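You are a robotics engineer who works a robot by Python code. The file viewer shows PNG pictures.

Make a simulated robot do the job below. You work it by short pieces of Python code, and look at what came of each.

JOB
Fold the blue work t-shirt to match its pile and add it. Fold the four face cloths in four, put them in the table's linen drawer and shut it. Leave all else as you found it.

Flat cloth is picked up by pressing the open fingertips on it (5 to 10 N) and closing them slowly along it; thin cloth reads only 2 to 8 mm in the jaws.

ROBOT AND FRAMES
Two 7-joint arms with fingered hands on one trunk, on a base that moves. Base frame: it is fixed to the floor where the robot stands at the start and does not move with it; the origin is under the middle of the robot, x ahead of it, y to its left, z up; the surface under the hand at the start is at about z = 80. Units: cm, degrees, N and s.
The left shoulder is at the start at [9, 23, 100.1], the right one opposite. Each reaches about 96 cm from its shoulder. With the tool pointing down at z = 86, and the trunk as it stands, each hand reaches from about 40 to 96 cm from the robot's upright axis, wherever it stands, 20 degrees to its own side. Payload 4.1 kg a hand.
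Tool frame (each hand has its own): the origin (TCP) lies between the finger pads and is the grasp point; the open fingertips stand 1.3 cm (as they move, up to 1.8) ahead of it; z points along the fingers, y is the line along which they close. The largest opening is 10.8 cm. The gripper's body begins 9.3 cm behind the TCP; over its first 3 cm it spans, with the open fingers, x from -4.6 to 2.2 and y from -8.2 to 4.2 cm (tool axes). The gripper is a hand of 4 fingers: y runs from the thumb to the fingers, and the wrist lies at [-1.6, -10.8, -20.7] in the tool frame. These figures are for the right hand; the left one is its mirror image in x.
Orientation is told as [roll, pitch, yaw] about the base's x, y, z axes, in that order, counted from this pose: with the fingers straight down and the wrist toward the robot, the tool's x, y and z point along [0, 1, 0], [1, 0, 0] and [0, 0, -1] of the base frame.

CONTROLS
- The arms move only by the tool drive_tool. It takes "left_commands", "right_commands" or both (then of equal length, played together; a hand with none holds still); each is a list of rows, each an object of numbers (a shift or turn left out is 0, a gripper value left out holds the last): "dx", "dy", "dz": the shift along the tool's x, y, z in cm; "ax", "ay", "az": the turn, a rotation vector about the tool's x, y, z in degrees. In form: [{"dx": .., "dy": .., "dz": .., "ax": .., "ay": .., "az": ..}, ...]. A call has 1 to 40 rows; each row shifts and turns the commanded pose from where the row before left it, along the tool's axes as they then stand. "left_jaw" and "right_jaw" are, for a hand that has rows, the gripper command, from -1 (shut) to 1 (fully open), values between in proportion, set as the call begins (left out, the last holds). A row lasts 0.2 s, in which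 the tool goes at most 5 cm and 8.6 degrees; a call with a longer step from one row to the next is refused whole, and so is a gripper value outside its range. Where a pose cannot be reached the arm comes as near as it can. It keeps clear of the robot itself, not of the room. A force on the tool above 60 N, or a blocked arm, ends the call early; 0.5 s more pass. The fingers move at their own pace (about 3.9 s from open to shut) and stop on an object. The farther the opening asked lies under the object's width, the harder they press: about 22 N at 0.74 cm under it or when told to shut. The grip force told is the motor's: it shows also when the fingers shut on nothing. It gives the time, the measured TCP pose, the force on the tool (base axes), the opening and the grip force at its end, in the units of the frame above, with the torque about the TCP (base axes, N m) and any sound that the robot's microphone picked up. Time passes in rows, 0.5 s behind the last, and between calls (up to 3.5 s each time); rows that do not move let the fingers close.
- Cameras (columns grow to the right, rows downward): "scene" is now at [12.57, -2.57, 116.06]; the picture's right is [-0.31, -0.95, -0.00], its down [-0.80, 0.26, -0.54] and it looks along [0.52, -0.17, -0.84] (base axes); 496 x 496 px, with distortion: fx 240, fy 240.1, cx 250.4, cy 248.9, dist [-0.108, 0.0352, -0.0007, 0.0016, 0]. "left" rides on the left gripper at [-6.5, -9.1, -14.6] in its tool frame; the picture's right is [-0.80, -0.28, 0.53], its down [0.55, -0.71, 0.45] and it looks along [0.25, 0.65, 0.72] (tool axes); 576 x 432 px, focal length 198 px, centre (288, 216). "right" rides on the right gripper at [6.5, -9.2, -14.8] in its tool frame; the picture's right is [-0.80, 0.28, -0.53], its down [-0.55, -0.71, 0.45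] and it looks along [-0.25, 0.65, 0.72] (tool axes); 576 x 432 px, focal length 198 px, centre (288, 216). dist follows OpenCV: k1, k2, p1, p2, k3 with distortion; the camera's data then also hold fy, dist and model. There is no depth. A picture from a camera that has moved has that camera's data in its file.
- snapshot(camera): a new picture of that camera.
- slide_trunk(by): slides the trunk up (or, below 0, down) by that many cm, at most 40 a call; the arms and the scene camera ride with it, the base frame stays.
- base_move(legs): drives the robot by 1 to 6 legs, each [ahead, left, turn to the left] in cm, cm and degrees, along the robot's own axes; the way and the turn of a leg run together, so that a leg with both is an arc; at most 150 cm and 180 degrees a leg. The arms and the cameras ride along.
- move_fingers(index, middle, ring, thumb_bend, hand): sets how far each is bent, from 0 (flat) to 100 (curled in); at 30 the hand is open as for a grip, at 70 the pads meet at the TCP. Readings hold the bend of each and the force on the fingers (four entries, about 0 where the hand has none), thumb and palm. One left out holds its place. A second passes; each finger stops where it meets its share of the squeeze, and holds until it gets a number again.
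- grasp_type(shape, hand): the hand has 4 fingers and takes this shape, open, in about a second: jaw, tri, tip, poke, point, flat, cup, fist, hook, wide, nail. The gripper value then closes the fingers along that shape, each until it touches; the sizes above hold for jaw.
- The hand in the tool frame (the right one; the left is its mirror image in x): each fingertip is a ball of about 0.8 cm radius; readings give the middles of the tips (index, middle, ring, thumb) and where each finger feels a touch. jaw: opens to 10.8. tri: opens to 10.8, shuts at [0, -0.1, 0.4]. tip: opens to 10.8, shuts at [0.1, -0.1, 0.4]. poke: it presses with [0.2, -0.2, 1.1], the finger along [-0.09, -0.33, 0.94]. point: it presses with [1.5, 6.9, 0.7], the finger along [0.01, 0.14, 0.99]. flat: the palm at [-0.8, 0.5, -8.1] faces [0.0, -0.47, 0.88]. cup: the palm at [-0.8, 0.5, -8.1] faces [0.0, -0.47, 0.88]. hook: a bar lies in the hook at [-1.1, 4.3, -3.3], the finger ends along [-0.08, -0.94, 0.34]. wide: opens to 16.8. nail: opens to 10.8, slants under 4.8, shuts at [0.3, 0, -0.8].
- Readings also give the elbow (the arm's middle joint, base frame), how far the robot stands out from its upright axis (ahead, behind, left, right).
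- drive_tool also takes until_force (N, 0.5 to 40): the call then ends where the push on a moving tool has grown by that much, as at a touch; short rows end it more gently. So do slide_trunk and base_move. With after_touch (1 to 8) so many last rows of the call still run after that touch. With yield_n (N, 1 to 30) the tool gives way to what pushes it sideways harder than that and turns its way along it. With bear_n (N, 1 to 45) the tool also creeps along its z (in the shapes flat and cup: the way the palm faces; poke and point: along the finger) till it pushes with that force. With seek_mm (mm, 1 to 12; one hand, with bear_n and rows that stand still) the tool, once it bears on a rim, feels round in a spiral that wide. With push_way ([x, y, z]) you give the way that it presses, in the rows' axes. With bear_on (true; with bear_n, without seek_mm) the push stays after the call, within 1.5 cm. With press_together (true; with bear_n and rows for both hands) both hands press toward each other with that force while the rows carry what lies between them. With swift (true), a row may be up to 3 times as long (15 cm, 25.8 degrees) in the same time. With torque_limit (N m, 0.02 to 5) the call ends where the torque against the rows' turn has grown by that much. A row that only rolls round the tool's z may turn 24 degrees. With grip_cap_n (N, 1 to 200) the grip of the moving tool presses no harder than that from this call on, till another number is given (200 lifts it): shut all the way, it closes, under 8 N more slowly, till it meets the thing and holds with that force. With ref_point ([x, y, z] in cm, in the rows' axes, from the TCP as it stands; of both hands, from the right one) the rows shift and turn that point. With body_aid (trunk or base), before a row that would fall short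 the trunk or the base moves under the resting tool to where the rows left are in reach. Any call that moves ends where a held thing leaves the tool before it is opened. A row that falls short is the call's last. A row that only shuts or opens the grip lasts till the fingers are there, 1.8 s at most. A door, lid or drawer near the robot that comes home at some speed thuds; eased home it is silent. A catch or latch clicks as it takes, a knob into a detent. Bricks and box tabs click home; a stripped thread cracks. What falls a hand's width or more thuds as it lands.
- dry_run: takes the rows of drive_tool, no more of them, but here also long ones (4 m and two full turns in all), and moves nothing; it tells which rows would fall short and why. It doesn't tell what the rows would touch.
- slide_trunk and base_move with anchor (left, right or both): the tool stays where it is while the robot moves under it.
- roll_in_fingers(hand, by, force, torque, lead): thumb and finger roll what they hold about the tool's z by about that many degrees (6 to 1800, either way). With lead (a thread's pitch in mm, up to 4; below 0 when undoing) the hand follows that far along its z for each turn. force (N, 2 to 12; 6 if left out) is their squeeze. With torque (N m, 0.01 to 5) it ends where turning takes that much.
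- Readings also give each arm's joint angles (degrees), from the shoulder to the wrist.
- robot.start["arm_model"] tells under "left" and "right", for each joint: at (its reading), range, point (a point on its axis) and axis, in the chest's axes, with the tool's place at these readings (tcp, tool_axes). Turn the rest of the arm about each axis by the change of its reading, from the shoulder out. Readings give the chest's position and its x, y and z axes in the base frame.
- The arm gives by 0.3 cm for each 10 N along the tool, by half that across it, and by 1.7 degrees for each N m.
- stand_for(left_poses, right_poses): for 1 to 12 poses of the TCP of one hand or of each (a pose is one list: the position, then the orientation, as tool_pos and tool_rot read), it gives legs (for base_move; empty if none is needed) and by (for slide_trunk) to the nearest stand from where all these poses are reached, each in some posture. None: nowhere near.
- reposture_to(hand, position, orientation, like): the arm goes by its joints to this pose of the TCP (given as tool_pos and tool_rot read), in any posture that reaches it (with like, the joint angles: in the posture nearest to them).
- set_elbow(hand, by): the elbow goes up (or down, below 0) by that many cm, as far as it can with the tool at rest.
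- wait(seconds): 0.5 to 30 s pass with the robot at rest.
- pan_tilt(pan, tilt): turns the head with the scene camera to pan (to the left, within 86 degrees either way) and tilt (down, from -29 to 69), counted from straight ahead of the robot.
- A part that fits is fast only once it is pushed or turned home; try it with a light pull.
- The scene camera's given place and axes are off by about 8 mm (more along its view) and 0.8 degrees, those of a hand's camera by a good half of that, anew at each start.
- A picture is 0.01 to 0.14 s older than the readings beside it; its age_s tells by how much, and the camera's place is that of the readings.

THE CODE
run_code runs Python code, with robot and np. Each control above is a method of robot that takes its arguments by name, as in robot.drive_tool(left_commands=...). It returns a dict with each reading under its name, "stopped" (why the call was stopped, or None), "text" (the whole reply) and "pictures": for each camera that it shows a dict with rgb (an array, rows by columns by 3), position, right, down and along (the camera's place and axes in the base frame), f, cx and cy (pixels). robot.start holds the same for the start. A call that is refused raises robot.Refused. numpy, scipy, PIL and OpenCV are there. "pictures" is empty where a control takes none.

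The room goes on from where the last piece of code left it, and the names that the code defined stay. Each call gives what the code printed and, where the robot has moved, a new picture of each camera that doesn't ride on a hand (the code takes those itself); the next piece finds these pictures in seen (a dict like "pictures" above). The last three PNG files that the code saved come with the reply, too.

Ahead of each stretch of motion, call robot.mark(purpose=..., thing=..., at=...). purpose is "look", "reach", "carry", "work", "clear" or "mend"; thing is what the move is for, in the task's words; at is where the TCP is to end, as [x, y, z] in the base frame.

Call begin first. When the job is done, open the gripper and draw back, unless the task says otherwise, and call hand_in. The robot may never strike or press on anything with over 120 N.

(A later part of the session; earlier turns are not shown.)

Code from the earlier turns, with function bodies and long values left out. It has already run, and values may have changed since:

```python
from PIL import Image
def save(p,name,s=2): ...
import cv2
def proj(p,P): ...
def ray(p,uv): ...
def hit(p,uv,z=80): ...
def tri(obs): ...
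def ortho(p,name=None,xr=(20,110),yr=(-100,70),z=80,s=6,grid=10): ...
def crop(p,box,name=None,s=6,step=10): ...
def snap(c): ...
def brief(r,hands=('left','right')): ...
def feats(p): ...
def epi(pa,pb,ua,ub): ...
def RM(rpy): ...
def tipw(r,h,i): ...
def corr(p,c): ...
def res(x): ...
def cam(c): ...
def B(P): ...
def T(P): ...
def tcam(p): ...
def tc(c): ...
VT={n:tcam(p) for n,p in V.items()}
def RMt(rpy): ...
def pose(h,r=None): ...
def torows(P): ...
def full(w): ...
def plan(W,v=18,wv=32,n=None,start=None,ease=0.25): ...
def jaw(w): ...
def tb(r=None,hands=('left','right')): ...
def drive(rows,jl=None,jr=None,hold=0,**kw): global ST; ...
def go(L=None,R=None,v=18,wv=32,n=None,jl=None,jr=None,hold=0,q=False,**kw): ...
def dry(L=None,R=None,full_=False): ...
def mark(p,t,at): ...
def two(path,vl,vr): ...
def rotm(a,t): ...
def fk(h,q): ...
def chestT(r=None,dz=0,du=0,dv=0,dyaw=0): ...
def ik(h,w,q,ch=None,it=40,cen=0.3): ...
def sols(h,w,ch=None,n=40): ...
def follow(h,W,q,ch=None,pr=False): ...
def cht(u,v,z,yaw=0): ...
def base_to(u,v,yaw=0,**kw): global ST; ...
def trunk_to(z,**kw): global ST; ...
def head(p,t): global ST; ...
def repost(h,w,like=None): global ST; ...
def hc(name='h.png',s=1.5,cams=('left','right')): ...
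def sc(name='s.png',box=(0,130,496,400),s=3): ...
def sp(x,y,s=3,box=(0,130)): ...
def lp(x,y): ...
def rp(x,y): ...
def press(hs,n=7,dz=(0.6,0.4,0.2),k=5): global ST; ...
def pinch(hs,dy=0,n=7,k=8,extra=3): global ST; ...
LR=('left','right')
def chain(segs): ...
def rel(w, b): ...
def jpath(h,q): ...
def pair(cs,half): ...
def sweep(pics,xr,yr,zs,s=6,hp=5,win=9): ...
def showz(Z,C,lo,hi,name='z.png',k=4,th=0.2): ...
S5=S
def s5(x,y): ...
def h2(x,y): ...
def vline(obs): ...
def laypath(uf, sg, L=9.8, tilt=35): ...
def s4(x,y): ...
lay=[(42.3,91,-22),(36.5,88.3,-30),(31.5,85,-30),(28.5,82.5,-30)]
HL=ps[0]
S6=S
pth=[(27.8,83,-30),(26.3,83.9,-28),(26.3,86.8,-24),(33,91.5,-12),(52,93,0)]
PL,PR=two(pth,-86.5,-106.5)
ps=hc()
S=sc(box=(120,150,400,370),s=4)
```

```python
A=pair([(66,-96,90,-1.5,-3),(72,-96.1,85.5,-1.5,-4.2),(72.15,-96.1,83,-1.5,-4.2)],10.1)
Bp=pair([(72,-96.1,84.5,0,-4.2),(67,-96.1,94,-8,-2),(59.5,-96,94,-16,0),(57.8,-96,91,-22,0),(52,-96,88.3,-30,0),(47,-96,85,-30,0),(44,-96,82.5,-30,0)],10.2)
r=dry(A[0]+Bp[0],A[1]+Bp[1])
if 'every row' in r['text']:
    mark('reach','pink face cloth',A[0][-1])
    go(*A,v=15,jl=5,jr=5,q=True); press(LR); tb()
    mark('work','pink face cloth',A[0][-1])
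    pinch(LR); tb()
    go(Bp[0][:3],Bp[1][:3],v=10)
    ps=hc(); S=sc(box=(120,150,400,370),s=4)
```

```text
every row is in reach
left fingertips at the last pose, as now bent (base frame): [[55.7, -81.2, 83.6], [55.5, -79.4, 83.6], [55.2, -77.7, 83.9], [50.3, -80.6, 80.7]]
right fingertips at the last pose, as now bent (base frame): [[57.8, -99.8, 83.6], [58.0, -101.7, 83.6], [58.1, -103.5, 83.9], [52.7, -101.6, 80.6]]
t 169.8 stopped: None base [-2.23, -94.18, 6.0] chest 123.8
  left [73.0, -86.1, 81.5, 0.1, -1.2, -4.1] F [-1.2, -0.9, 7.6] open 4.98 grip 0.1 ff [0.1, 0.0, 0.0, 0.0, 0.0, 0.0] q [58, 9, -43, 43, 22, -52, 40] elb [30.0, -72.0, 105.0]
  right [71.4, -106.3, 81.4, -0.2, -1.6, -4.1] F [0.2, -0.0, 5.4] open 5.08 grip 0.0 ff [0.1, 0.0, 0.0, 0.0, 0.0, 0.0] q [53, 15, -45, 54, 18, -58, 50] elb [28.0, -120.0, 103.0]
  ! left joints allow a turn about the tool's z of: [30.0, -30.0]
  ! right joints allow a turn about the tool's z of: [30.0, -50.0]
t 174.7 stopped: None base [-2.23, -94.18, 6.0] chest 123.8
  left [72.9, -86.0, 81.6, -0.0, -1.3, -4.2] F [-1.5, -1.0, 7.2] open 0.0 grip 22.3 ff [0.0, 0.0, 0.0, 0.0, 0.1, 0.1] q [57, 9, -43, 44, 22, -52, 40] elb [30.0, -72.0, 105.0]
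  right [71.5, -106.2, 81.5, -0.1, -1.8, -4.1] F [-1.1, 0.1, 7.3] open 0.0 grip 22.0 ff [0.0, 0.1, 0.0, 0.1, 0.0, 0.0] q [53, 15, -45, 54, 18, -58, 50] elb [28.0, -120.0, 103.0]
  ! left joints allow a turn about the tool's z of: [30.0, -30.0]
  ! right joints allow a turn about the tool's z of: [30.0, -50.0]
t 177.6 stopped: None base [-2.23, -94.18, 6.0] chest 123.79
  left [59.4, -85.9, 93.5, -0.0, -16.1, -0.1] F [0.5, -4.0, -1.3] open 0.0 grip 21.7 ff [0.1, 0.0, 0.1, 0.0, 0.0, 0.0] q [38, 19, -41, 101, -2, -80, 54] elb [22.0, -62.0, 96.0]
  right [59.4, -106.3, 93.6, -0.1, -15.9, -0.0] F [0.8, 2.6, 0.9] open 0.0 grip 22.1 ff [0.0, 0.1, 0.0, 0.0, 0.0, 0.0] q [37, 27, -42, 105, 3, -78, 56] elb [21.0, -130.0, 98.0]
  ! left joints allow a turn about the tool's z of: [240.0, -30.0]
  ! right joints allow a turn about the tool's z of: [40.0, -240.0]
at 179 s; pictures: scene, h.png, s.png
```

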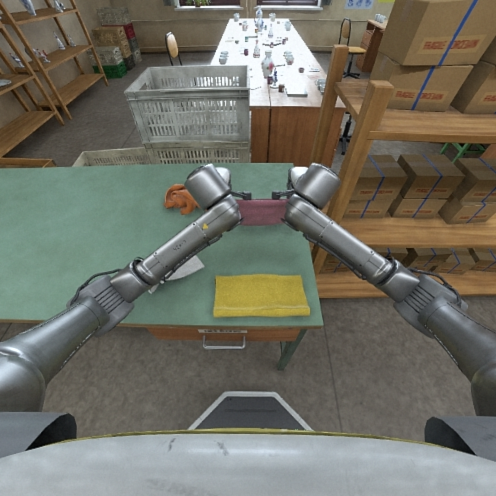

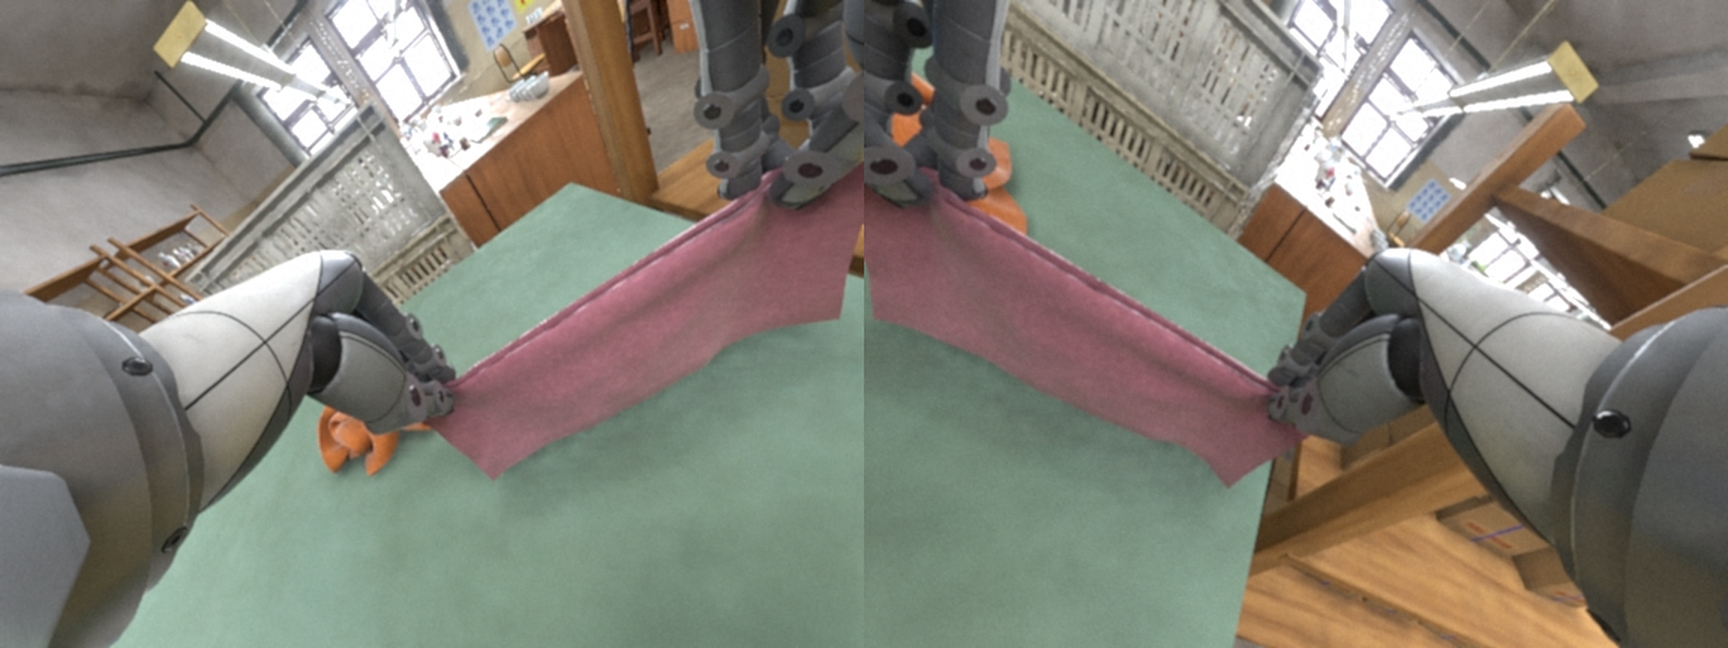

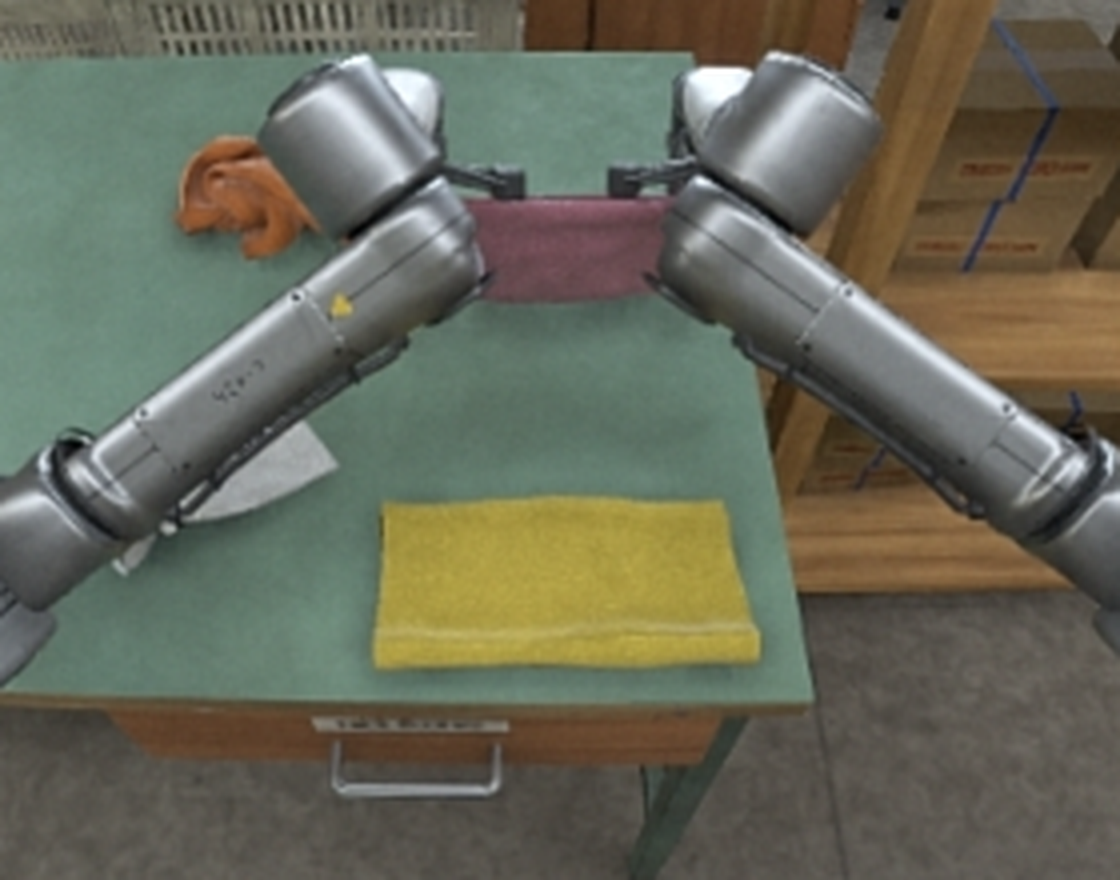

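```python
PL,PR=pair([(58,-96,91,-22,0),(52.3,-96,88.3,-30,0),(47.4,-96,85,-30,0),(44.4,-96,82.5,-30,0)],10.2)
mark('work','pink face cloth',PL[-1])
go(L=PL,R=PR,v=8)
def release(u,v,half,sg=-1,yaw=0,z=82.5,end=None,w=4.5):
    c,s=np.cos(np.radians(yaw)),np.sin(np.radians(yaw))
    cs=[(u+sg*d*c,v+sg*d*s,z+dz,sg*t,yaw) for d,dz,t in ((0.7,0.5,30),(2.2,1.4,28),(2.2,4.3,24))]
    PL,PR=pair(cs,half-0.15); PL+=end[0]; PR+=end[1]
    drive(chain([({'left':PL[:2],'right':PR[:2]},dict(n=6)),({'left':PL[2:],'right':PR[2:]},dict(v=15))]),jl=w,jr=w); tb()
mark('clear','pink face cloth',[42,-78,95])
release(44.4,-96,10.2,end=([[42,-79,96,0,-5,0]],[[43,-110,96,0,-5,0]]))
S=sc(box=(120,150,400,370),s=4); ortho(S,'o.png',xr=(20,95),yr=(-120,-50),s=13,z=80.5,grid=5)
```

```text
t 181.8 stopped: None base [-2.23, -94.18, 6.0] chest 123.76
  left [44.4, -85.8, 82.5, -0.2, -29.8, 0.2] F [3.2, -2.2, -1.2] open 0.0 grip 21.5 ff [0.0, 0.0, 0.1, 0.0, 0.0, 0.1] q [11, 22, -54, 109, -39, -66, 71] elb [5.0, -58.0, 88.0]
  right [44.5, -106.1, 82.4, 0.3, -29.8, -0.2] F [1.0, 1.8, 2.8] open 0.0 grip 22.5 ff [0.2, 0.0, 0.0, 0.1, 0.1, 0.1] q [10, 28, -52, 112, -37, -63, 72] elb [3.0, -133.0, 90.0]
  ! left joints allow a turn about the tool's z of: [140.0, -40.0]
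  ! right joints allow a turn about the tool's z of: [40.0, -140.0]
t 185.5 stopped: None base [-2.23, -94.18, 6.0] chest 123.74
  left [42.1, -79.0, 95.9, 0.0, -5.1, -0.0] F [-0.2, -0.8, -1.8] open 4.57 grip 0.1 ff [0.0, 0.0, 0.0, 0.1, 0.0, 0.1] q [24, 22, -34, 134, 4, -108, 47] elb [14.0, -58.0, 92.0]
  right [43.0, -110.1, 96.0, 0.1, -5.3, 0.2] F [-0.4, -0.5, 0.0] open 4.44 grip 0.1 ff [0.0, 0.0, 0.0, 0.0, 0.0, 0.0] q [26, 30, -36, 134, 10, -105, 52] elb [15.0, -133.0, 94.0]
  ! left joints allow a turn about the tool's z of: [270.0, -30.0]
  ! right joints allow a turn about the tool's z of: [10.0, -270.0]
at 185 s; pictures: scene, s.png, o.png
```

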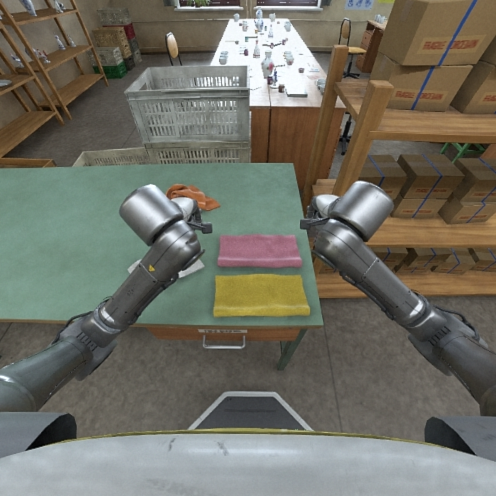

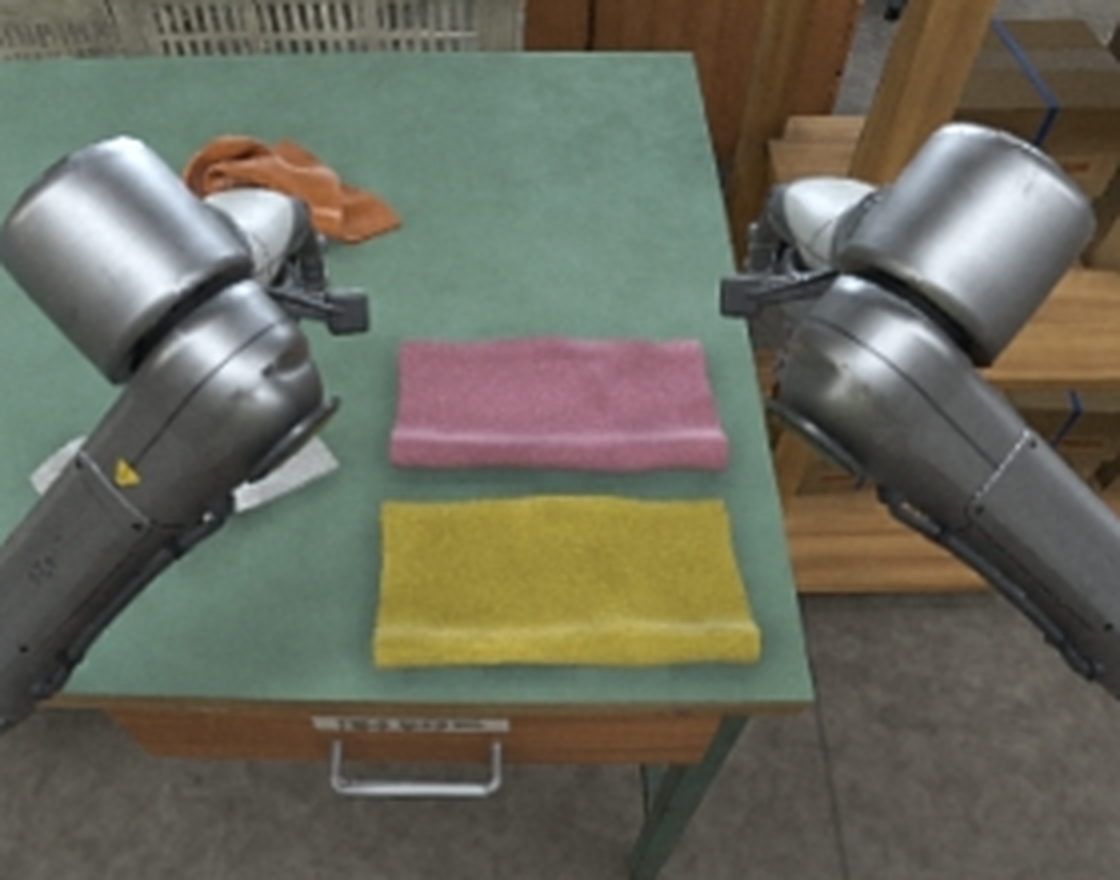

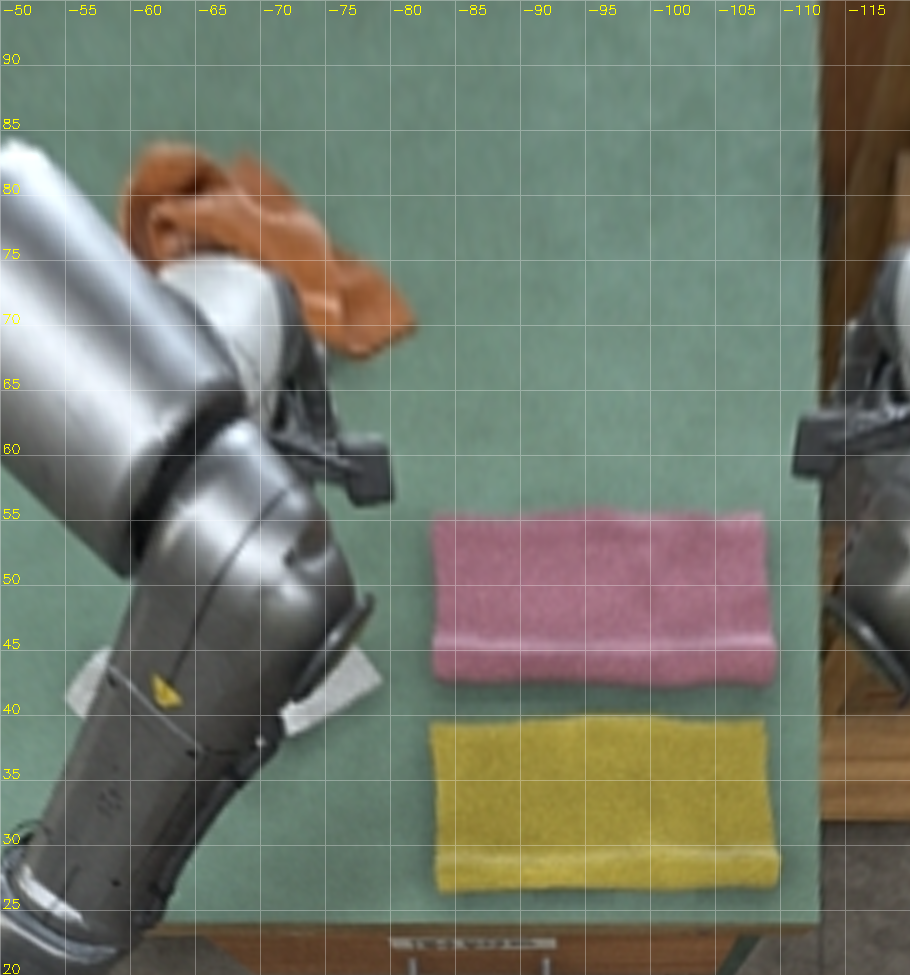

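```python
S7=S
for nm,a,b in (('wA',(232,299.6),(60,552)),('wB',(299.6,276.3),(339,463)),('wC',(220,280),(31,479)),('wD',(252.3,306.3),(125,575)),('wE',(266,255),(228,383)),('oR',(298.3,212.3),(402,222)),('oL',(237.5,209.5),(177,217)),('oN',(260.5,221),(245,257))):
    print(nm,tri([(S5,a),(S6,s4(*b))]))
print('wA',tri([(S5,(232,299.6)),(VT['R3'],h2(415,657)),(VT['R0'],h2(470,647))]))
print('wC',tri([(S5,(220,280)),(VT['R3'],h2(408,588)),(VT['R0'],h2(458,552))]))
a=np.hstack([crop(VT['R3'],(195,265,295,355),s=7),crop(VT['R3'],(240,175,330,265),s=7)]); Image.fromarray(a).save('c1.png')
a=np.hstack([crop(VT['L3'],(460,65,576,165),s=6),crop(VT['L0'],(470,0,576,100),s=6)]); Image.fromarray(a).save('c2.png')
```

```text
wA (array([ 34.8 , -59.34,  80.5 ]), [array([-0. ,  0.3]), array([ 0. , -0.2])])
wB (array([ 42.97, -79.31,  80.17]), [array([ 0. , -0.2]), array([-0. ,  0.2])])
wC (array([ 40.65, -55.55,  81.28]), [array([-0. ,  0.2]), array([ 0. , -0.2])])
wD (array([ 32.68, -65.05,  81.04]), [array([-0.,  0.]), array([ 0., -0.])])
wE (array([ 50.25, -69.32,  80.98]), [array([ 0. , -0.2]), array([-0. ,  0.2])])
oR (array([ 70.56, -82.02,  80.26]), [array([ 0. , -0.1]), array([-0. ,  0.1])])
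oL (array([ 72.87, -59.23,  79.13]), [array([-0.,  0.]), array([-0., -0.])])
oN (array([ 65.52, -67.84,  80.59]), [array([ 0. , -0.1]), array([-0. ,  0.1])])
wA (array([ 34.49, -59.35,  81.16]), [array([-0.2,  0.2]), array([ 0.1, -0.2]), array([ 0.4, -0. ])])
wC (array([ 40.74, -55.55,  81.27]), [array([-0. , -0.1]), array([ 0.3, -0.1]), array([-0.3,  0.2])])
at 185 s; pictures: c1.png, c2.png
```

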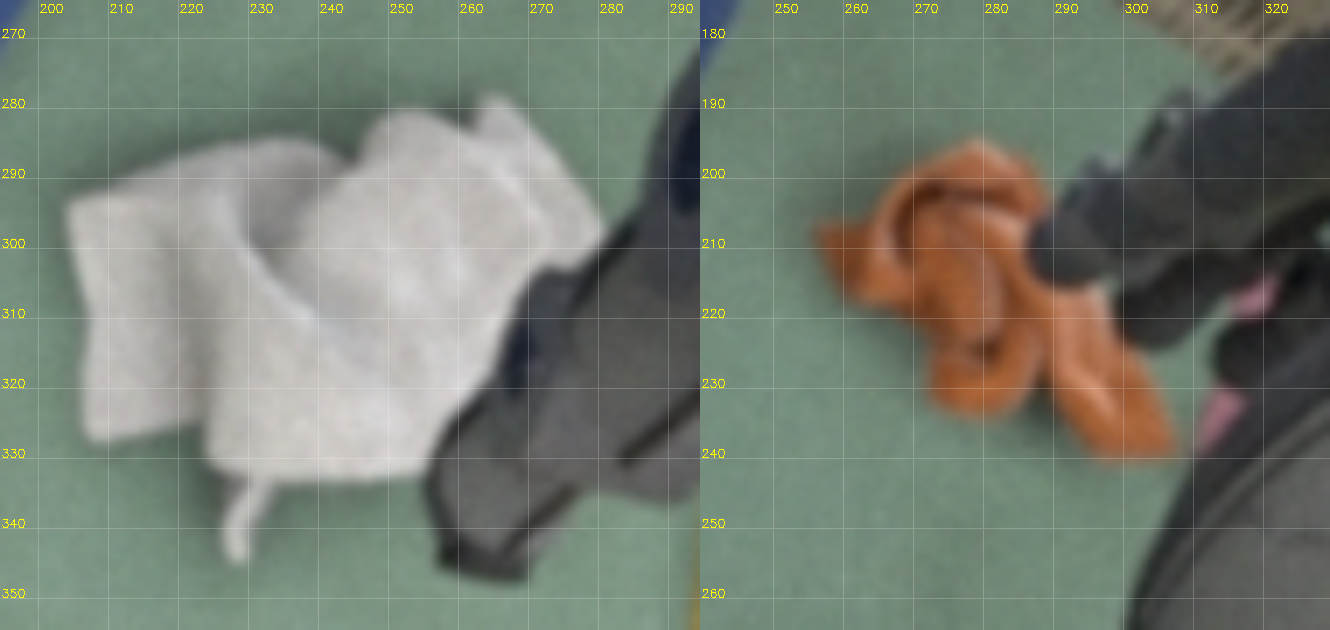

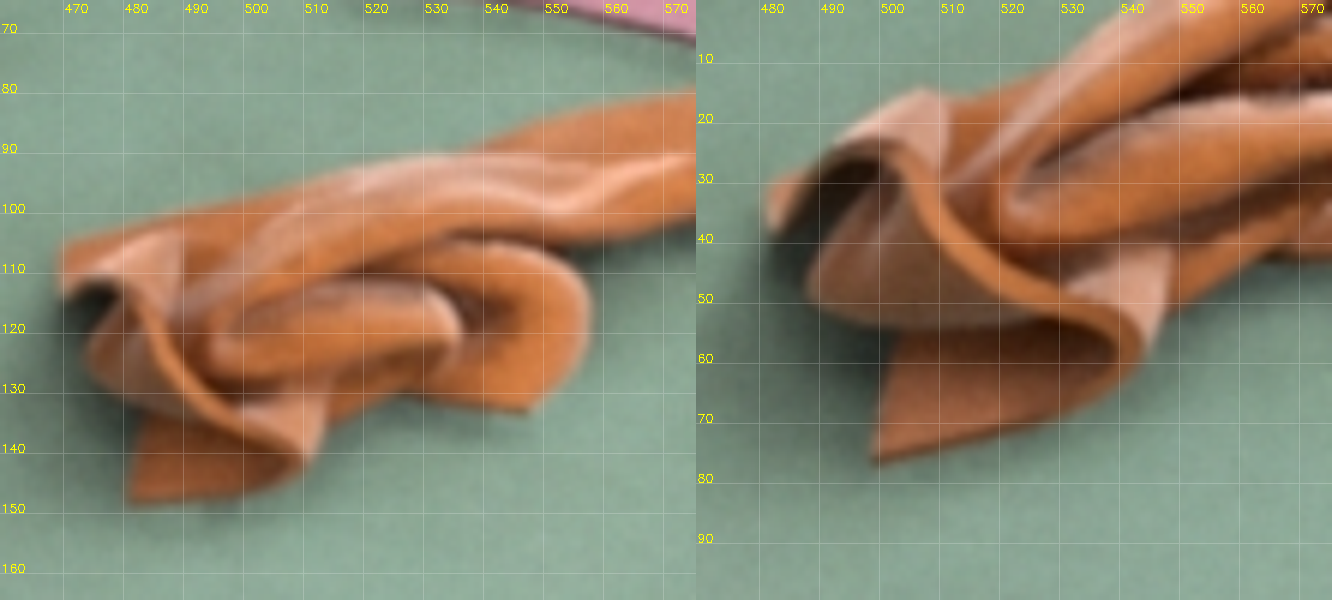

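```python
mark('reach','white face cloth',[38.4,-59.7,90])
ST=robot.set_elbow(hand='left',by=18); ST=robot.set_elbow(hand='right',by=18)
base_to(-12,-70,0); tb()
PL=[[38.6,-58.5,90,0,-1.5,22]]; PR=[[44,-77,90,0,-1.5,36]]
r=dry(PL+[[38.4,-59.7,81.5,0,0,25],[50,-54,106,0,0,0]],PR+[[43.9,-75.6,81.5,0,0,38],[50,-75,106,0,0,0]])
if 'every row' in r['text']:
    go(L=PL,R=PR,jl=3,jr=3)
    ps=hc(); S=sc(box=(120,150,400,370),s=4)
```

```text
leg [ 0.2 23.4  0.1] base(table) [-11.7 -69.3] -0.1 None
t 190.5 stopped: None base [-4.23, -70.15, 6.0] chest 123.77
  left [42.3, -54.9, 95.8, -0.1, -5.1, 0.1] F [1.0, -1.7, 0.2] open 4.57 grip 0.0 ff [0.1, 0.0, 0.0, 0.1, 0.0, 0.1] q [46, 52, -65, 138, 21, -94, 86] elb [22.0, -21.0, 109.0]
  right [43.3, -85.8, 96.0, -0.3, -5.4, 0.1] F [-0.4, -0.1, 0.4] open 4.44 grip 0.1 ff [0.1, 0.0, 0.0, 0.1, 0.0, 0.0] q [48, 56, -66, 138, 22, -90, 87] elb [21.0, -120.0, 112.0]
every row is in reach
left fingertips at the last pose, as now bent (base frame): [[58.5, -49.1, 105.7], [58.3, -47.2, 105.7], [58.1, -45.5, 106.1], [52.3, -48.5, 105.8]]
right fingertips at the last pose, as now bent (base frame): [[60.7, -68.2, 105.6], [60.9, -70.0, 105.6], [60.9, -71.8, 106.0], [54.6, -70.0, 105.7]]
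t 192.4 stopped: None base [-4.23, -70.16, 6.0] chest 123.77
  left [38.6, -58.6, 90.0, 0.1, -1.7, 22.0] F [2.3, -0.1, -1.7] open 2.9 grip 0.0 ff [0.0, 0.0, 0.0, 0.0, 0.0, 0.0] q [45, 37, -72, 133, 17, -116, 108] elb [24.0, -28.0, 103.0]
  right [44.0, -77.1, 90.0, 0.1, -1.3, 36.0] F [-1.2, -1.1, 0.6] open 2.83 grip 0.0 ff [0.0, 0.0, 0.0, 0.1, 0.1, 0.1] q [52, 51, -74, 126, 31, -62, 58] elb [24.0, -117.0, 111.0]
  ! left joints allow a turn about the tool's z of: [310.0, 0.0]
  ! right joints allow a turn about the tool's z of: [60.0, -230.0]
at 192 s; pictures: scene, h.png, s.png
```

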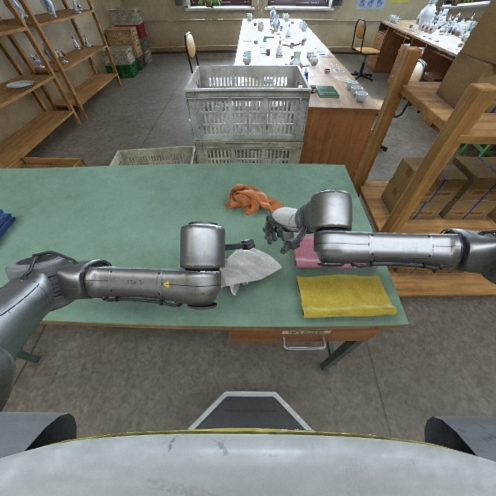

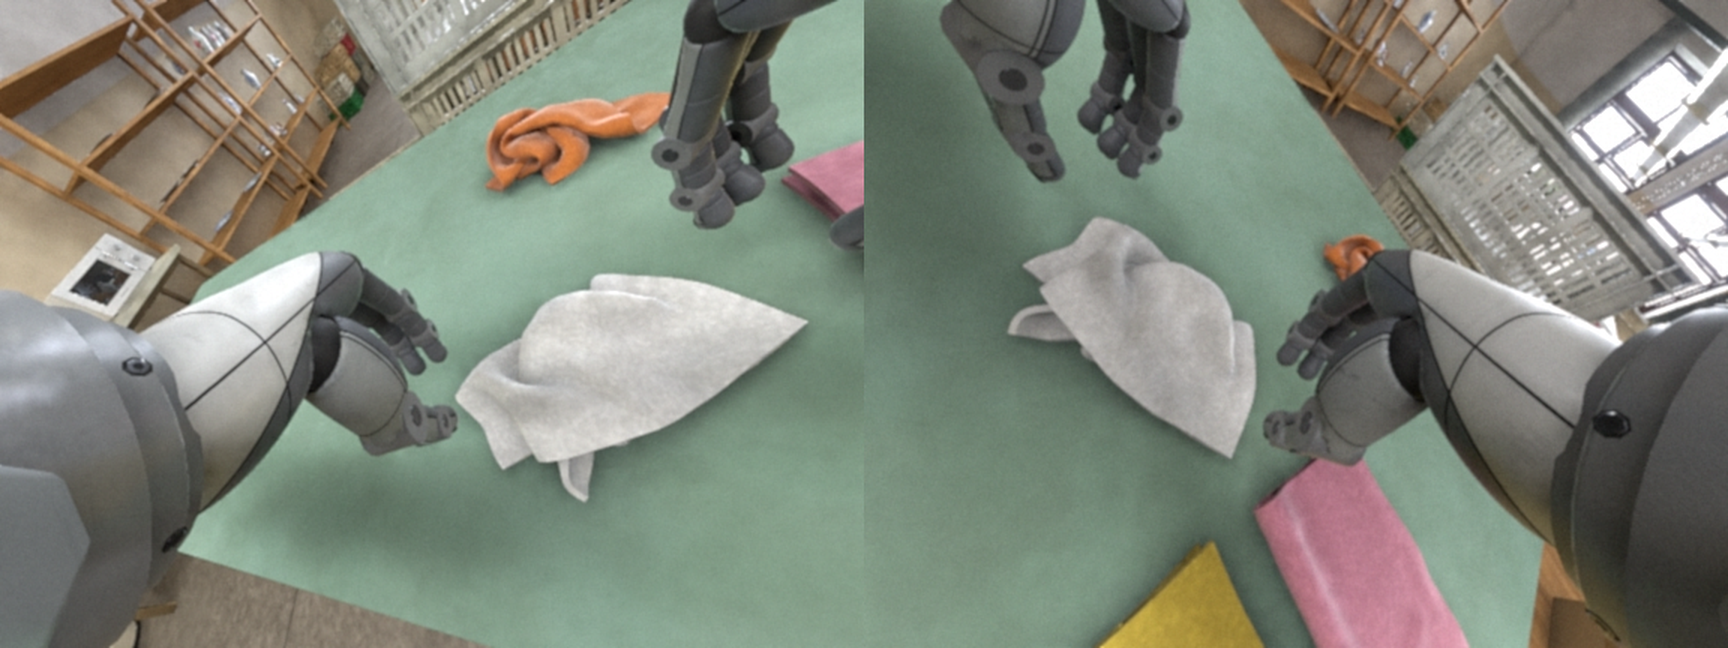

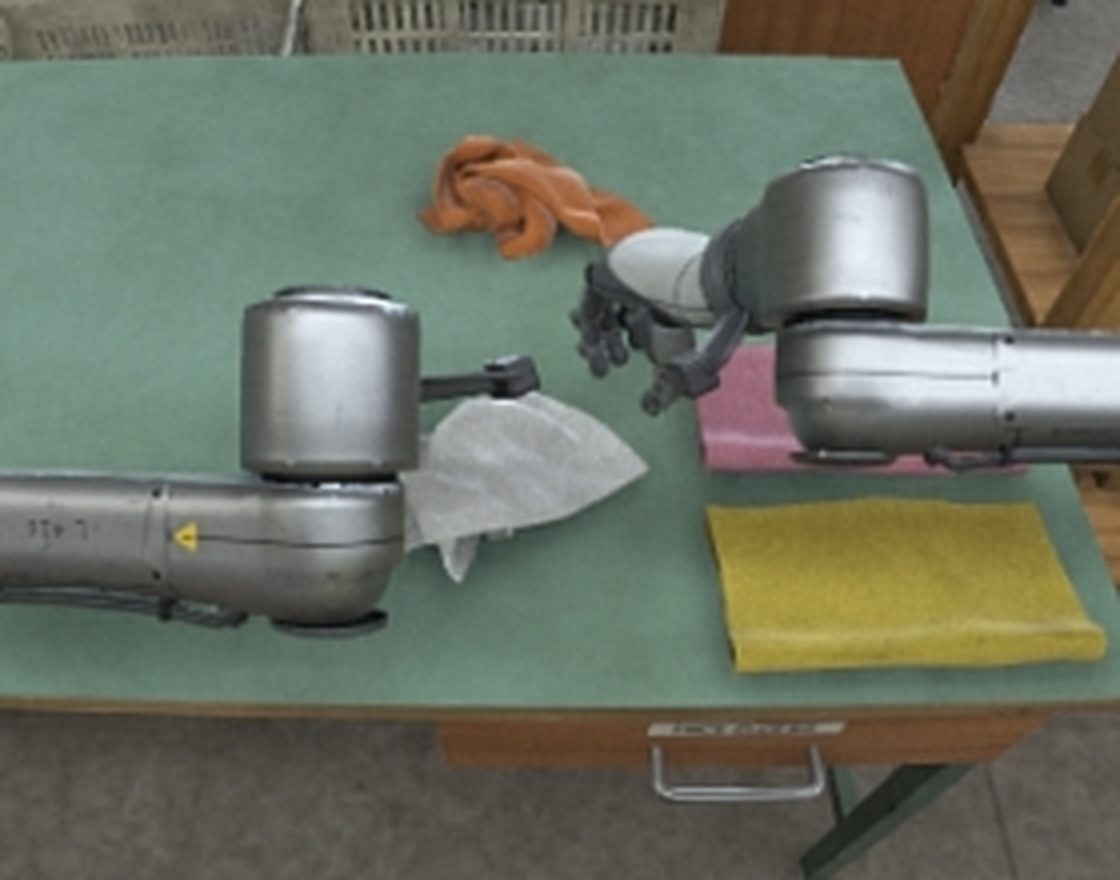

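```python
for nm,a,b in (('A',(503,470),(1023,266)),('B',(808,322),(1231,458)),('C',(456,398),(1094,218)),('D',(586,501),(1008,333)),('wr',(535,461),(1041,289))):
    print(nm,tri([(ps[0],lp(*a)),(ps[1],rp(*b))]))
a=np.hstack([crop(ps[0],(290,210,420,340),s=6),crop(ps[1],(90,130,220,260),s=6)]); Image.fromarray(a).save('c1.png')
Z,C=sweep(ps,(28,55),(-83,-52),np.arange(79.6,87,0.15),s=12,hp=5,win=7)
def showz2(Z,C,lo,hi,xr,yr,s,name='z.png',k=3,th=0.25,step=1.5):
    a=cv2.applyColorMap(np.uint8(np.clip((Z-lo)/(hi-lo),0,1)*255),cv2.COLORMAP_TURBO)[...,::-1].copy(); a[C<th]=0
    a=cv2.resize(a,None,fx=k,fy=k,interpolation=cv2.INTER_NEAREST); st=int(step*s)
    for i in range(st//2,Z.shape[0],st):
        for j in range(st//2,Z.shape[1],st):
            if C[i,j]>th: cv2.putText(a,'%.1f'%(Z[i,j]-80),(j*k-12,i*k+4),0,0.4,(0,0,0) if Z[i,j]>lo+0.6 else (200,200,200),1)
    for x in range(int(xr[0]),int(xr[1])):
        if x%2==0: cv2.putText(a,str(x),(0,int((xr[1]-x)*s*k)+4),0,0.45,(255,255,255),1)
    for y in range(int(yr[0]),int(yr[1])):
        if y%2==0: cv2.putText(a,str(y),(int((yr[1]-y)*s*k)-14,12),0,0.45,(255,255,255),1)
    Image.fromarray(a).save(name)
showz2(Z,C,80,86,(28,55),(-83,-52),12)
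```

```text
A (array([ 34.82, -58.87,  79.29]), [array([-0.1, -0.9]), array([-1.1,  0.2])])
B (array([ 42.98, -79.58,  79.9 ]), [array([-0.3, -0.6]), array([-0.4,  0.3])])
C (array([ 40.92, -54.93,  80.33]), [array([0.2, 0.6]), array([ 0.6, -0.2])])
D (array([ 32.77, -65.03,  80.65]), [array([-0.2, -0.8]), array([-1. ,  0.3])])
wr (array([ 35.24, -61.96,  80.6 ]), [array([-0.1, -0.6]), array([-0.7,  0.2])])
at 192 s; pictures: c1.png, z.png
```

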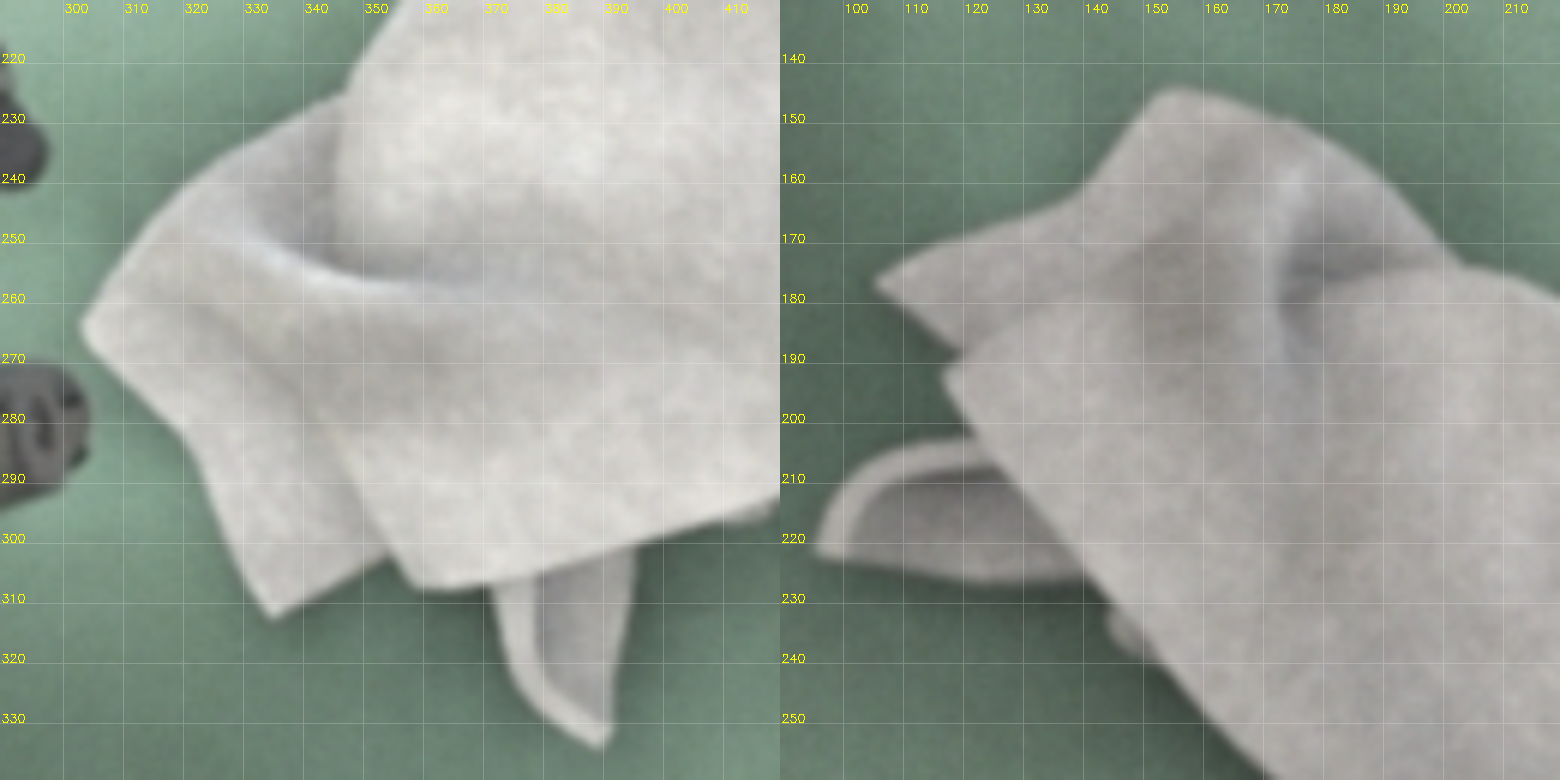

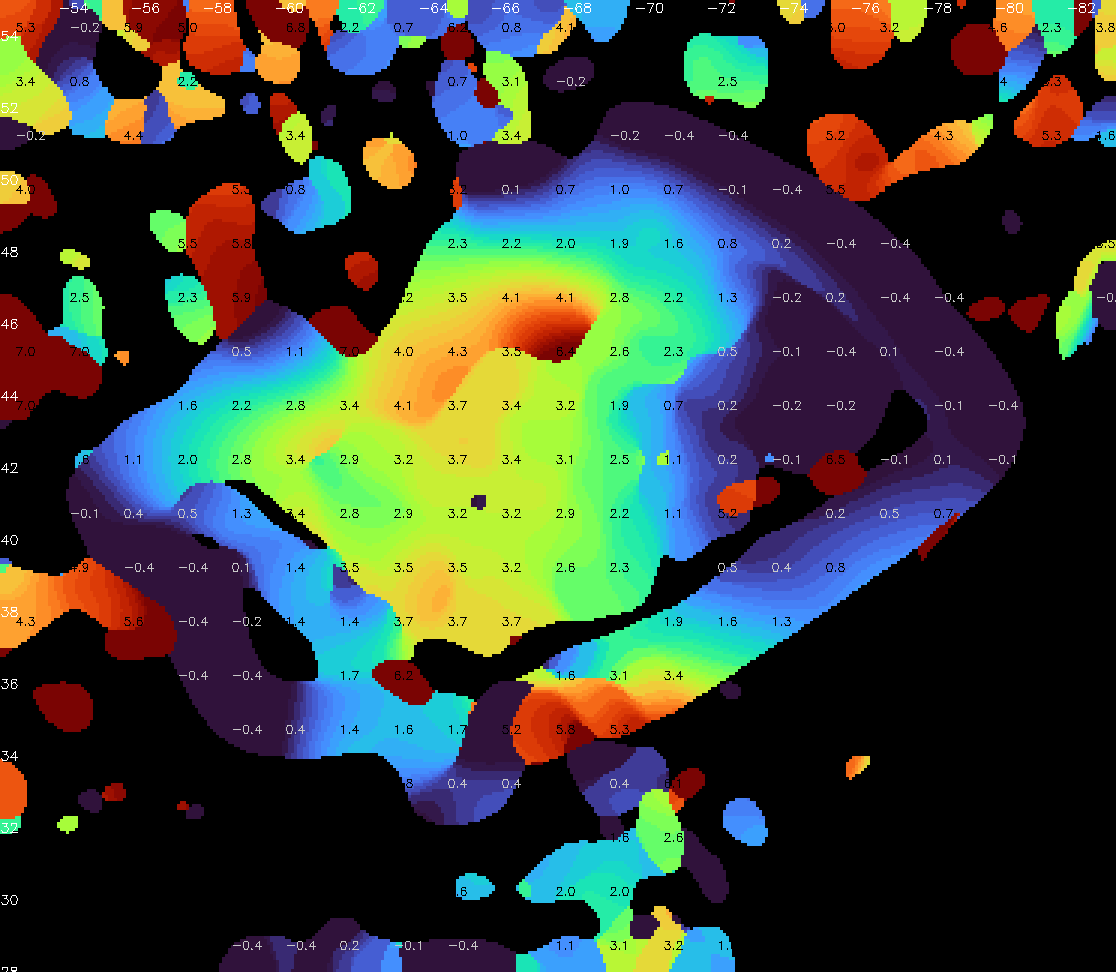

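```python
PL=[[37.9,-59.3,85,0,-1.5,25],[37.85,-59.45,82.9,0,-1.5,26]]; PR=[[44,-76,85,0,-1.5,36],[43.9,-75.8,82.9,0,-1.5,36]]
r=dry(PL,PR)
mark('reach','white face cloth',PL[-1])
go(L=PL,R=PR,v=10,jl=2.5,jr=3,q=True); press(LR); tb()
mark('work','white face cloth',PL[-1])
pinch(LR,k=5,extra=3); tb()
ps=hc()
```

```text
every row is in reach
left fingertips at the last pose, as now bent (base frame): [[46.2, -54.7, 82.5], [45.3, -53.0, 82.6], [44.4, -51.6, 83.0], [41.8, -56.2, 82.6]]
right fingertips at the last pose, as now bent (base frame): [[52.9, -68.5, 82.6], [54.0, -69.9, 82.6], [55.2, -71.1, 83.0], [50.1, -72.3, 82.5]]
t 196.0 stopped: None base [-4.23, -70.16, 6.0] chest 123.76
  left [37.8, -59.5, 81.6, -0.3, -1.5, 26.0] F [2.0, -0.5, 6.8] open 2.51 grip 0.1 ff [0.1, 0.0, 0.1, 0.1, 0.0, 0.0] q [40, 34, -78, 123, 9, -109, 112] elb [21.0, -30.0, 99.0]
  right [44.0, -75.8, 81.4, -0.2, -1.7, 36.0] F [-0.2, -0.4, 6.3] open 3.01 grip 0.0 ff [0.0, 0.0, 0.1, 0.0, 0.0, 0.0] q [45, 45, -76, 116, 21, -56, 57] elb [22.0, -115.0, 105.0]
  ! left joints allow a turn about the tool's z of: [130.0, -10.0]
  ! right joints allow a turn about the tool's z of: [40.0, -50.0]
t 199.7 stopped: None base [-4.23, -70.16, 6.0] chest 123.76
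  left [37.8, -59.6, 81.7, -0.2, -1.4, 25.9] F [1.8, -1.7, 6.1] open 0.0 grip 22.3 ff [0.0, 0.0, 0.0, 0.0, 0.1, 0.1] q [40, 34, -78, 124, 9, -109, 112] elb [21.0, -30.0, 99.0]
  right [43.9, -75.8, 81.5, -0.2, -1.7, 36.0] F [-0.1, -0.5, 6.6] open 0.0 grip 22.4 ff [0.0, 0.0, 0.0, 0.1, 0.1, 0.0] q [45, 45, -76, 116, 21, -56, 57] elb [22.0, -115.0, 105.0]
  ! left joints allow a turn about the tool's z of: [130.0, -10.0]
  ! right joints allow a turn about the tool's z of: [40.0, -50.0]
at 200 s; pictures: scene, h.png
```

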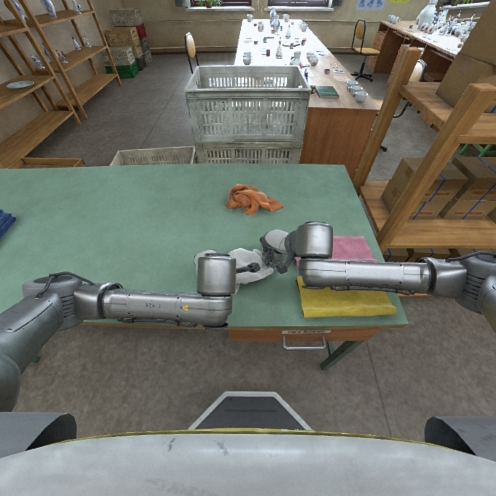

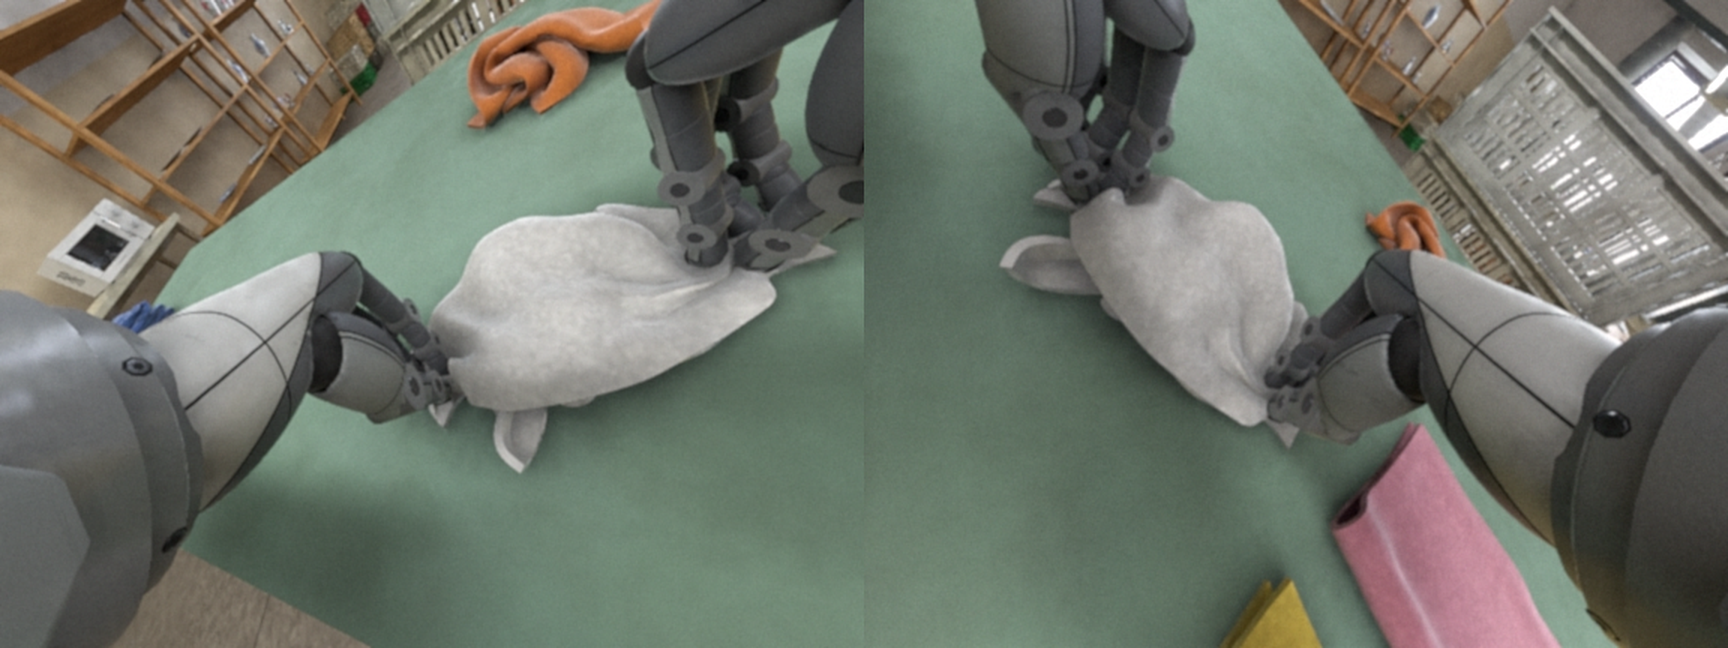

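```python
PL=[[37.8,-59.3,85,0,0,24],[38.5,-56,95,0,8,12],[38,-52.5,106,0,18,0]]; PR=[[43.9,-75.9,85,0,0,34],[42,-75,95,0,8,18],[38,-73.3,106,0,18,0]]
r=dry(PL,PR)
if 'every row' in r['text']:
    mark('work','white face cloth',PL[-1])
    go(L=PL,R=PR,v=10)
    ps=hc(); S=sc(box=(120,150,400,370),s=4)
```

```text
every row is in reach
left fingertips at the last pose, as now bent (base frame): [[44.3, -48.8, 105.0], [43.1, -47.1, 105.3], [43.0, -45.4, 105.7], [42.8, -48.3, 105.6]]
right fingertips at the last pose, as now bent (base frame): [[45.5, -67.9, 105.2], [45.8, -69.8, 105.2], [45.9, -71.5, 105.5], [44.3, -69.0, 105.7]]
t 203.7 stopped: None base [-4.23, -70.16, 6.0] chest 123.58
  left [38.0, -52.4, 105.7, 0.1, 18.0, 0.3] F [1.8, -0.1, -1.4] open 0.0 grip 22.4 ff [0.1, 0.1, 0.0, 0.1, 0.1, 0.1] q [62, 60, -49, 140, 72, -101, 86] elb [24.0, -19.0, 120.0]
  right [38.0, -73.2, 105.7, 0.1, 18.1, 0.2] F [0.0, 0.4, -1.7] open 0.0 grip 22.2 ff [0.1, 0.1, 0.0, 0.0, 0.1, 0.0] q [78, 44, -65, 133, 72, -99, 101] elb [32.0, -109.0, 124.0]
  ! left joints allow a turn about the tool's z of: [250.0, -60.0]
  ! right joints allow a turn about the tool's z of: [120.0, -250.0]
at 206 s; pictures: scene, h.png, s.png
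```

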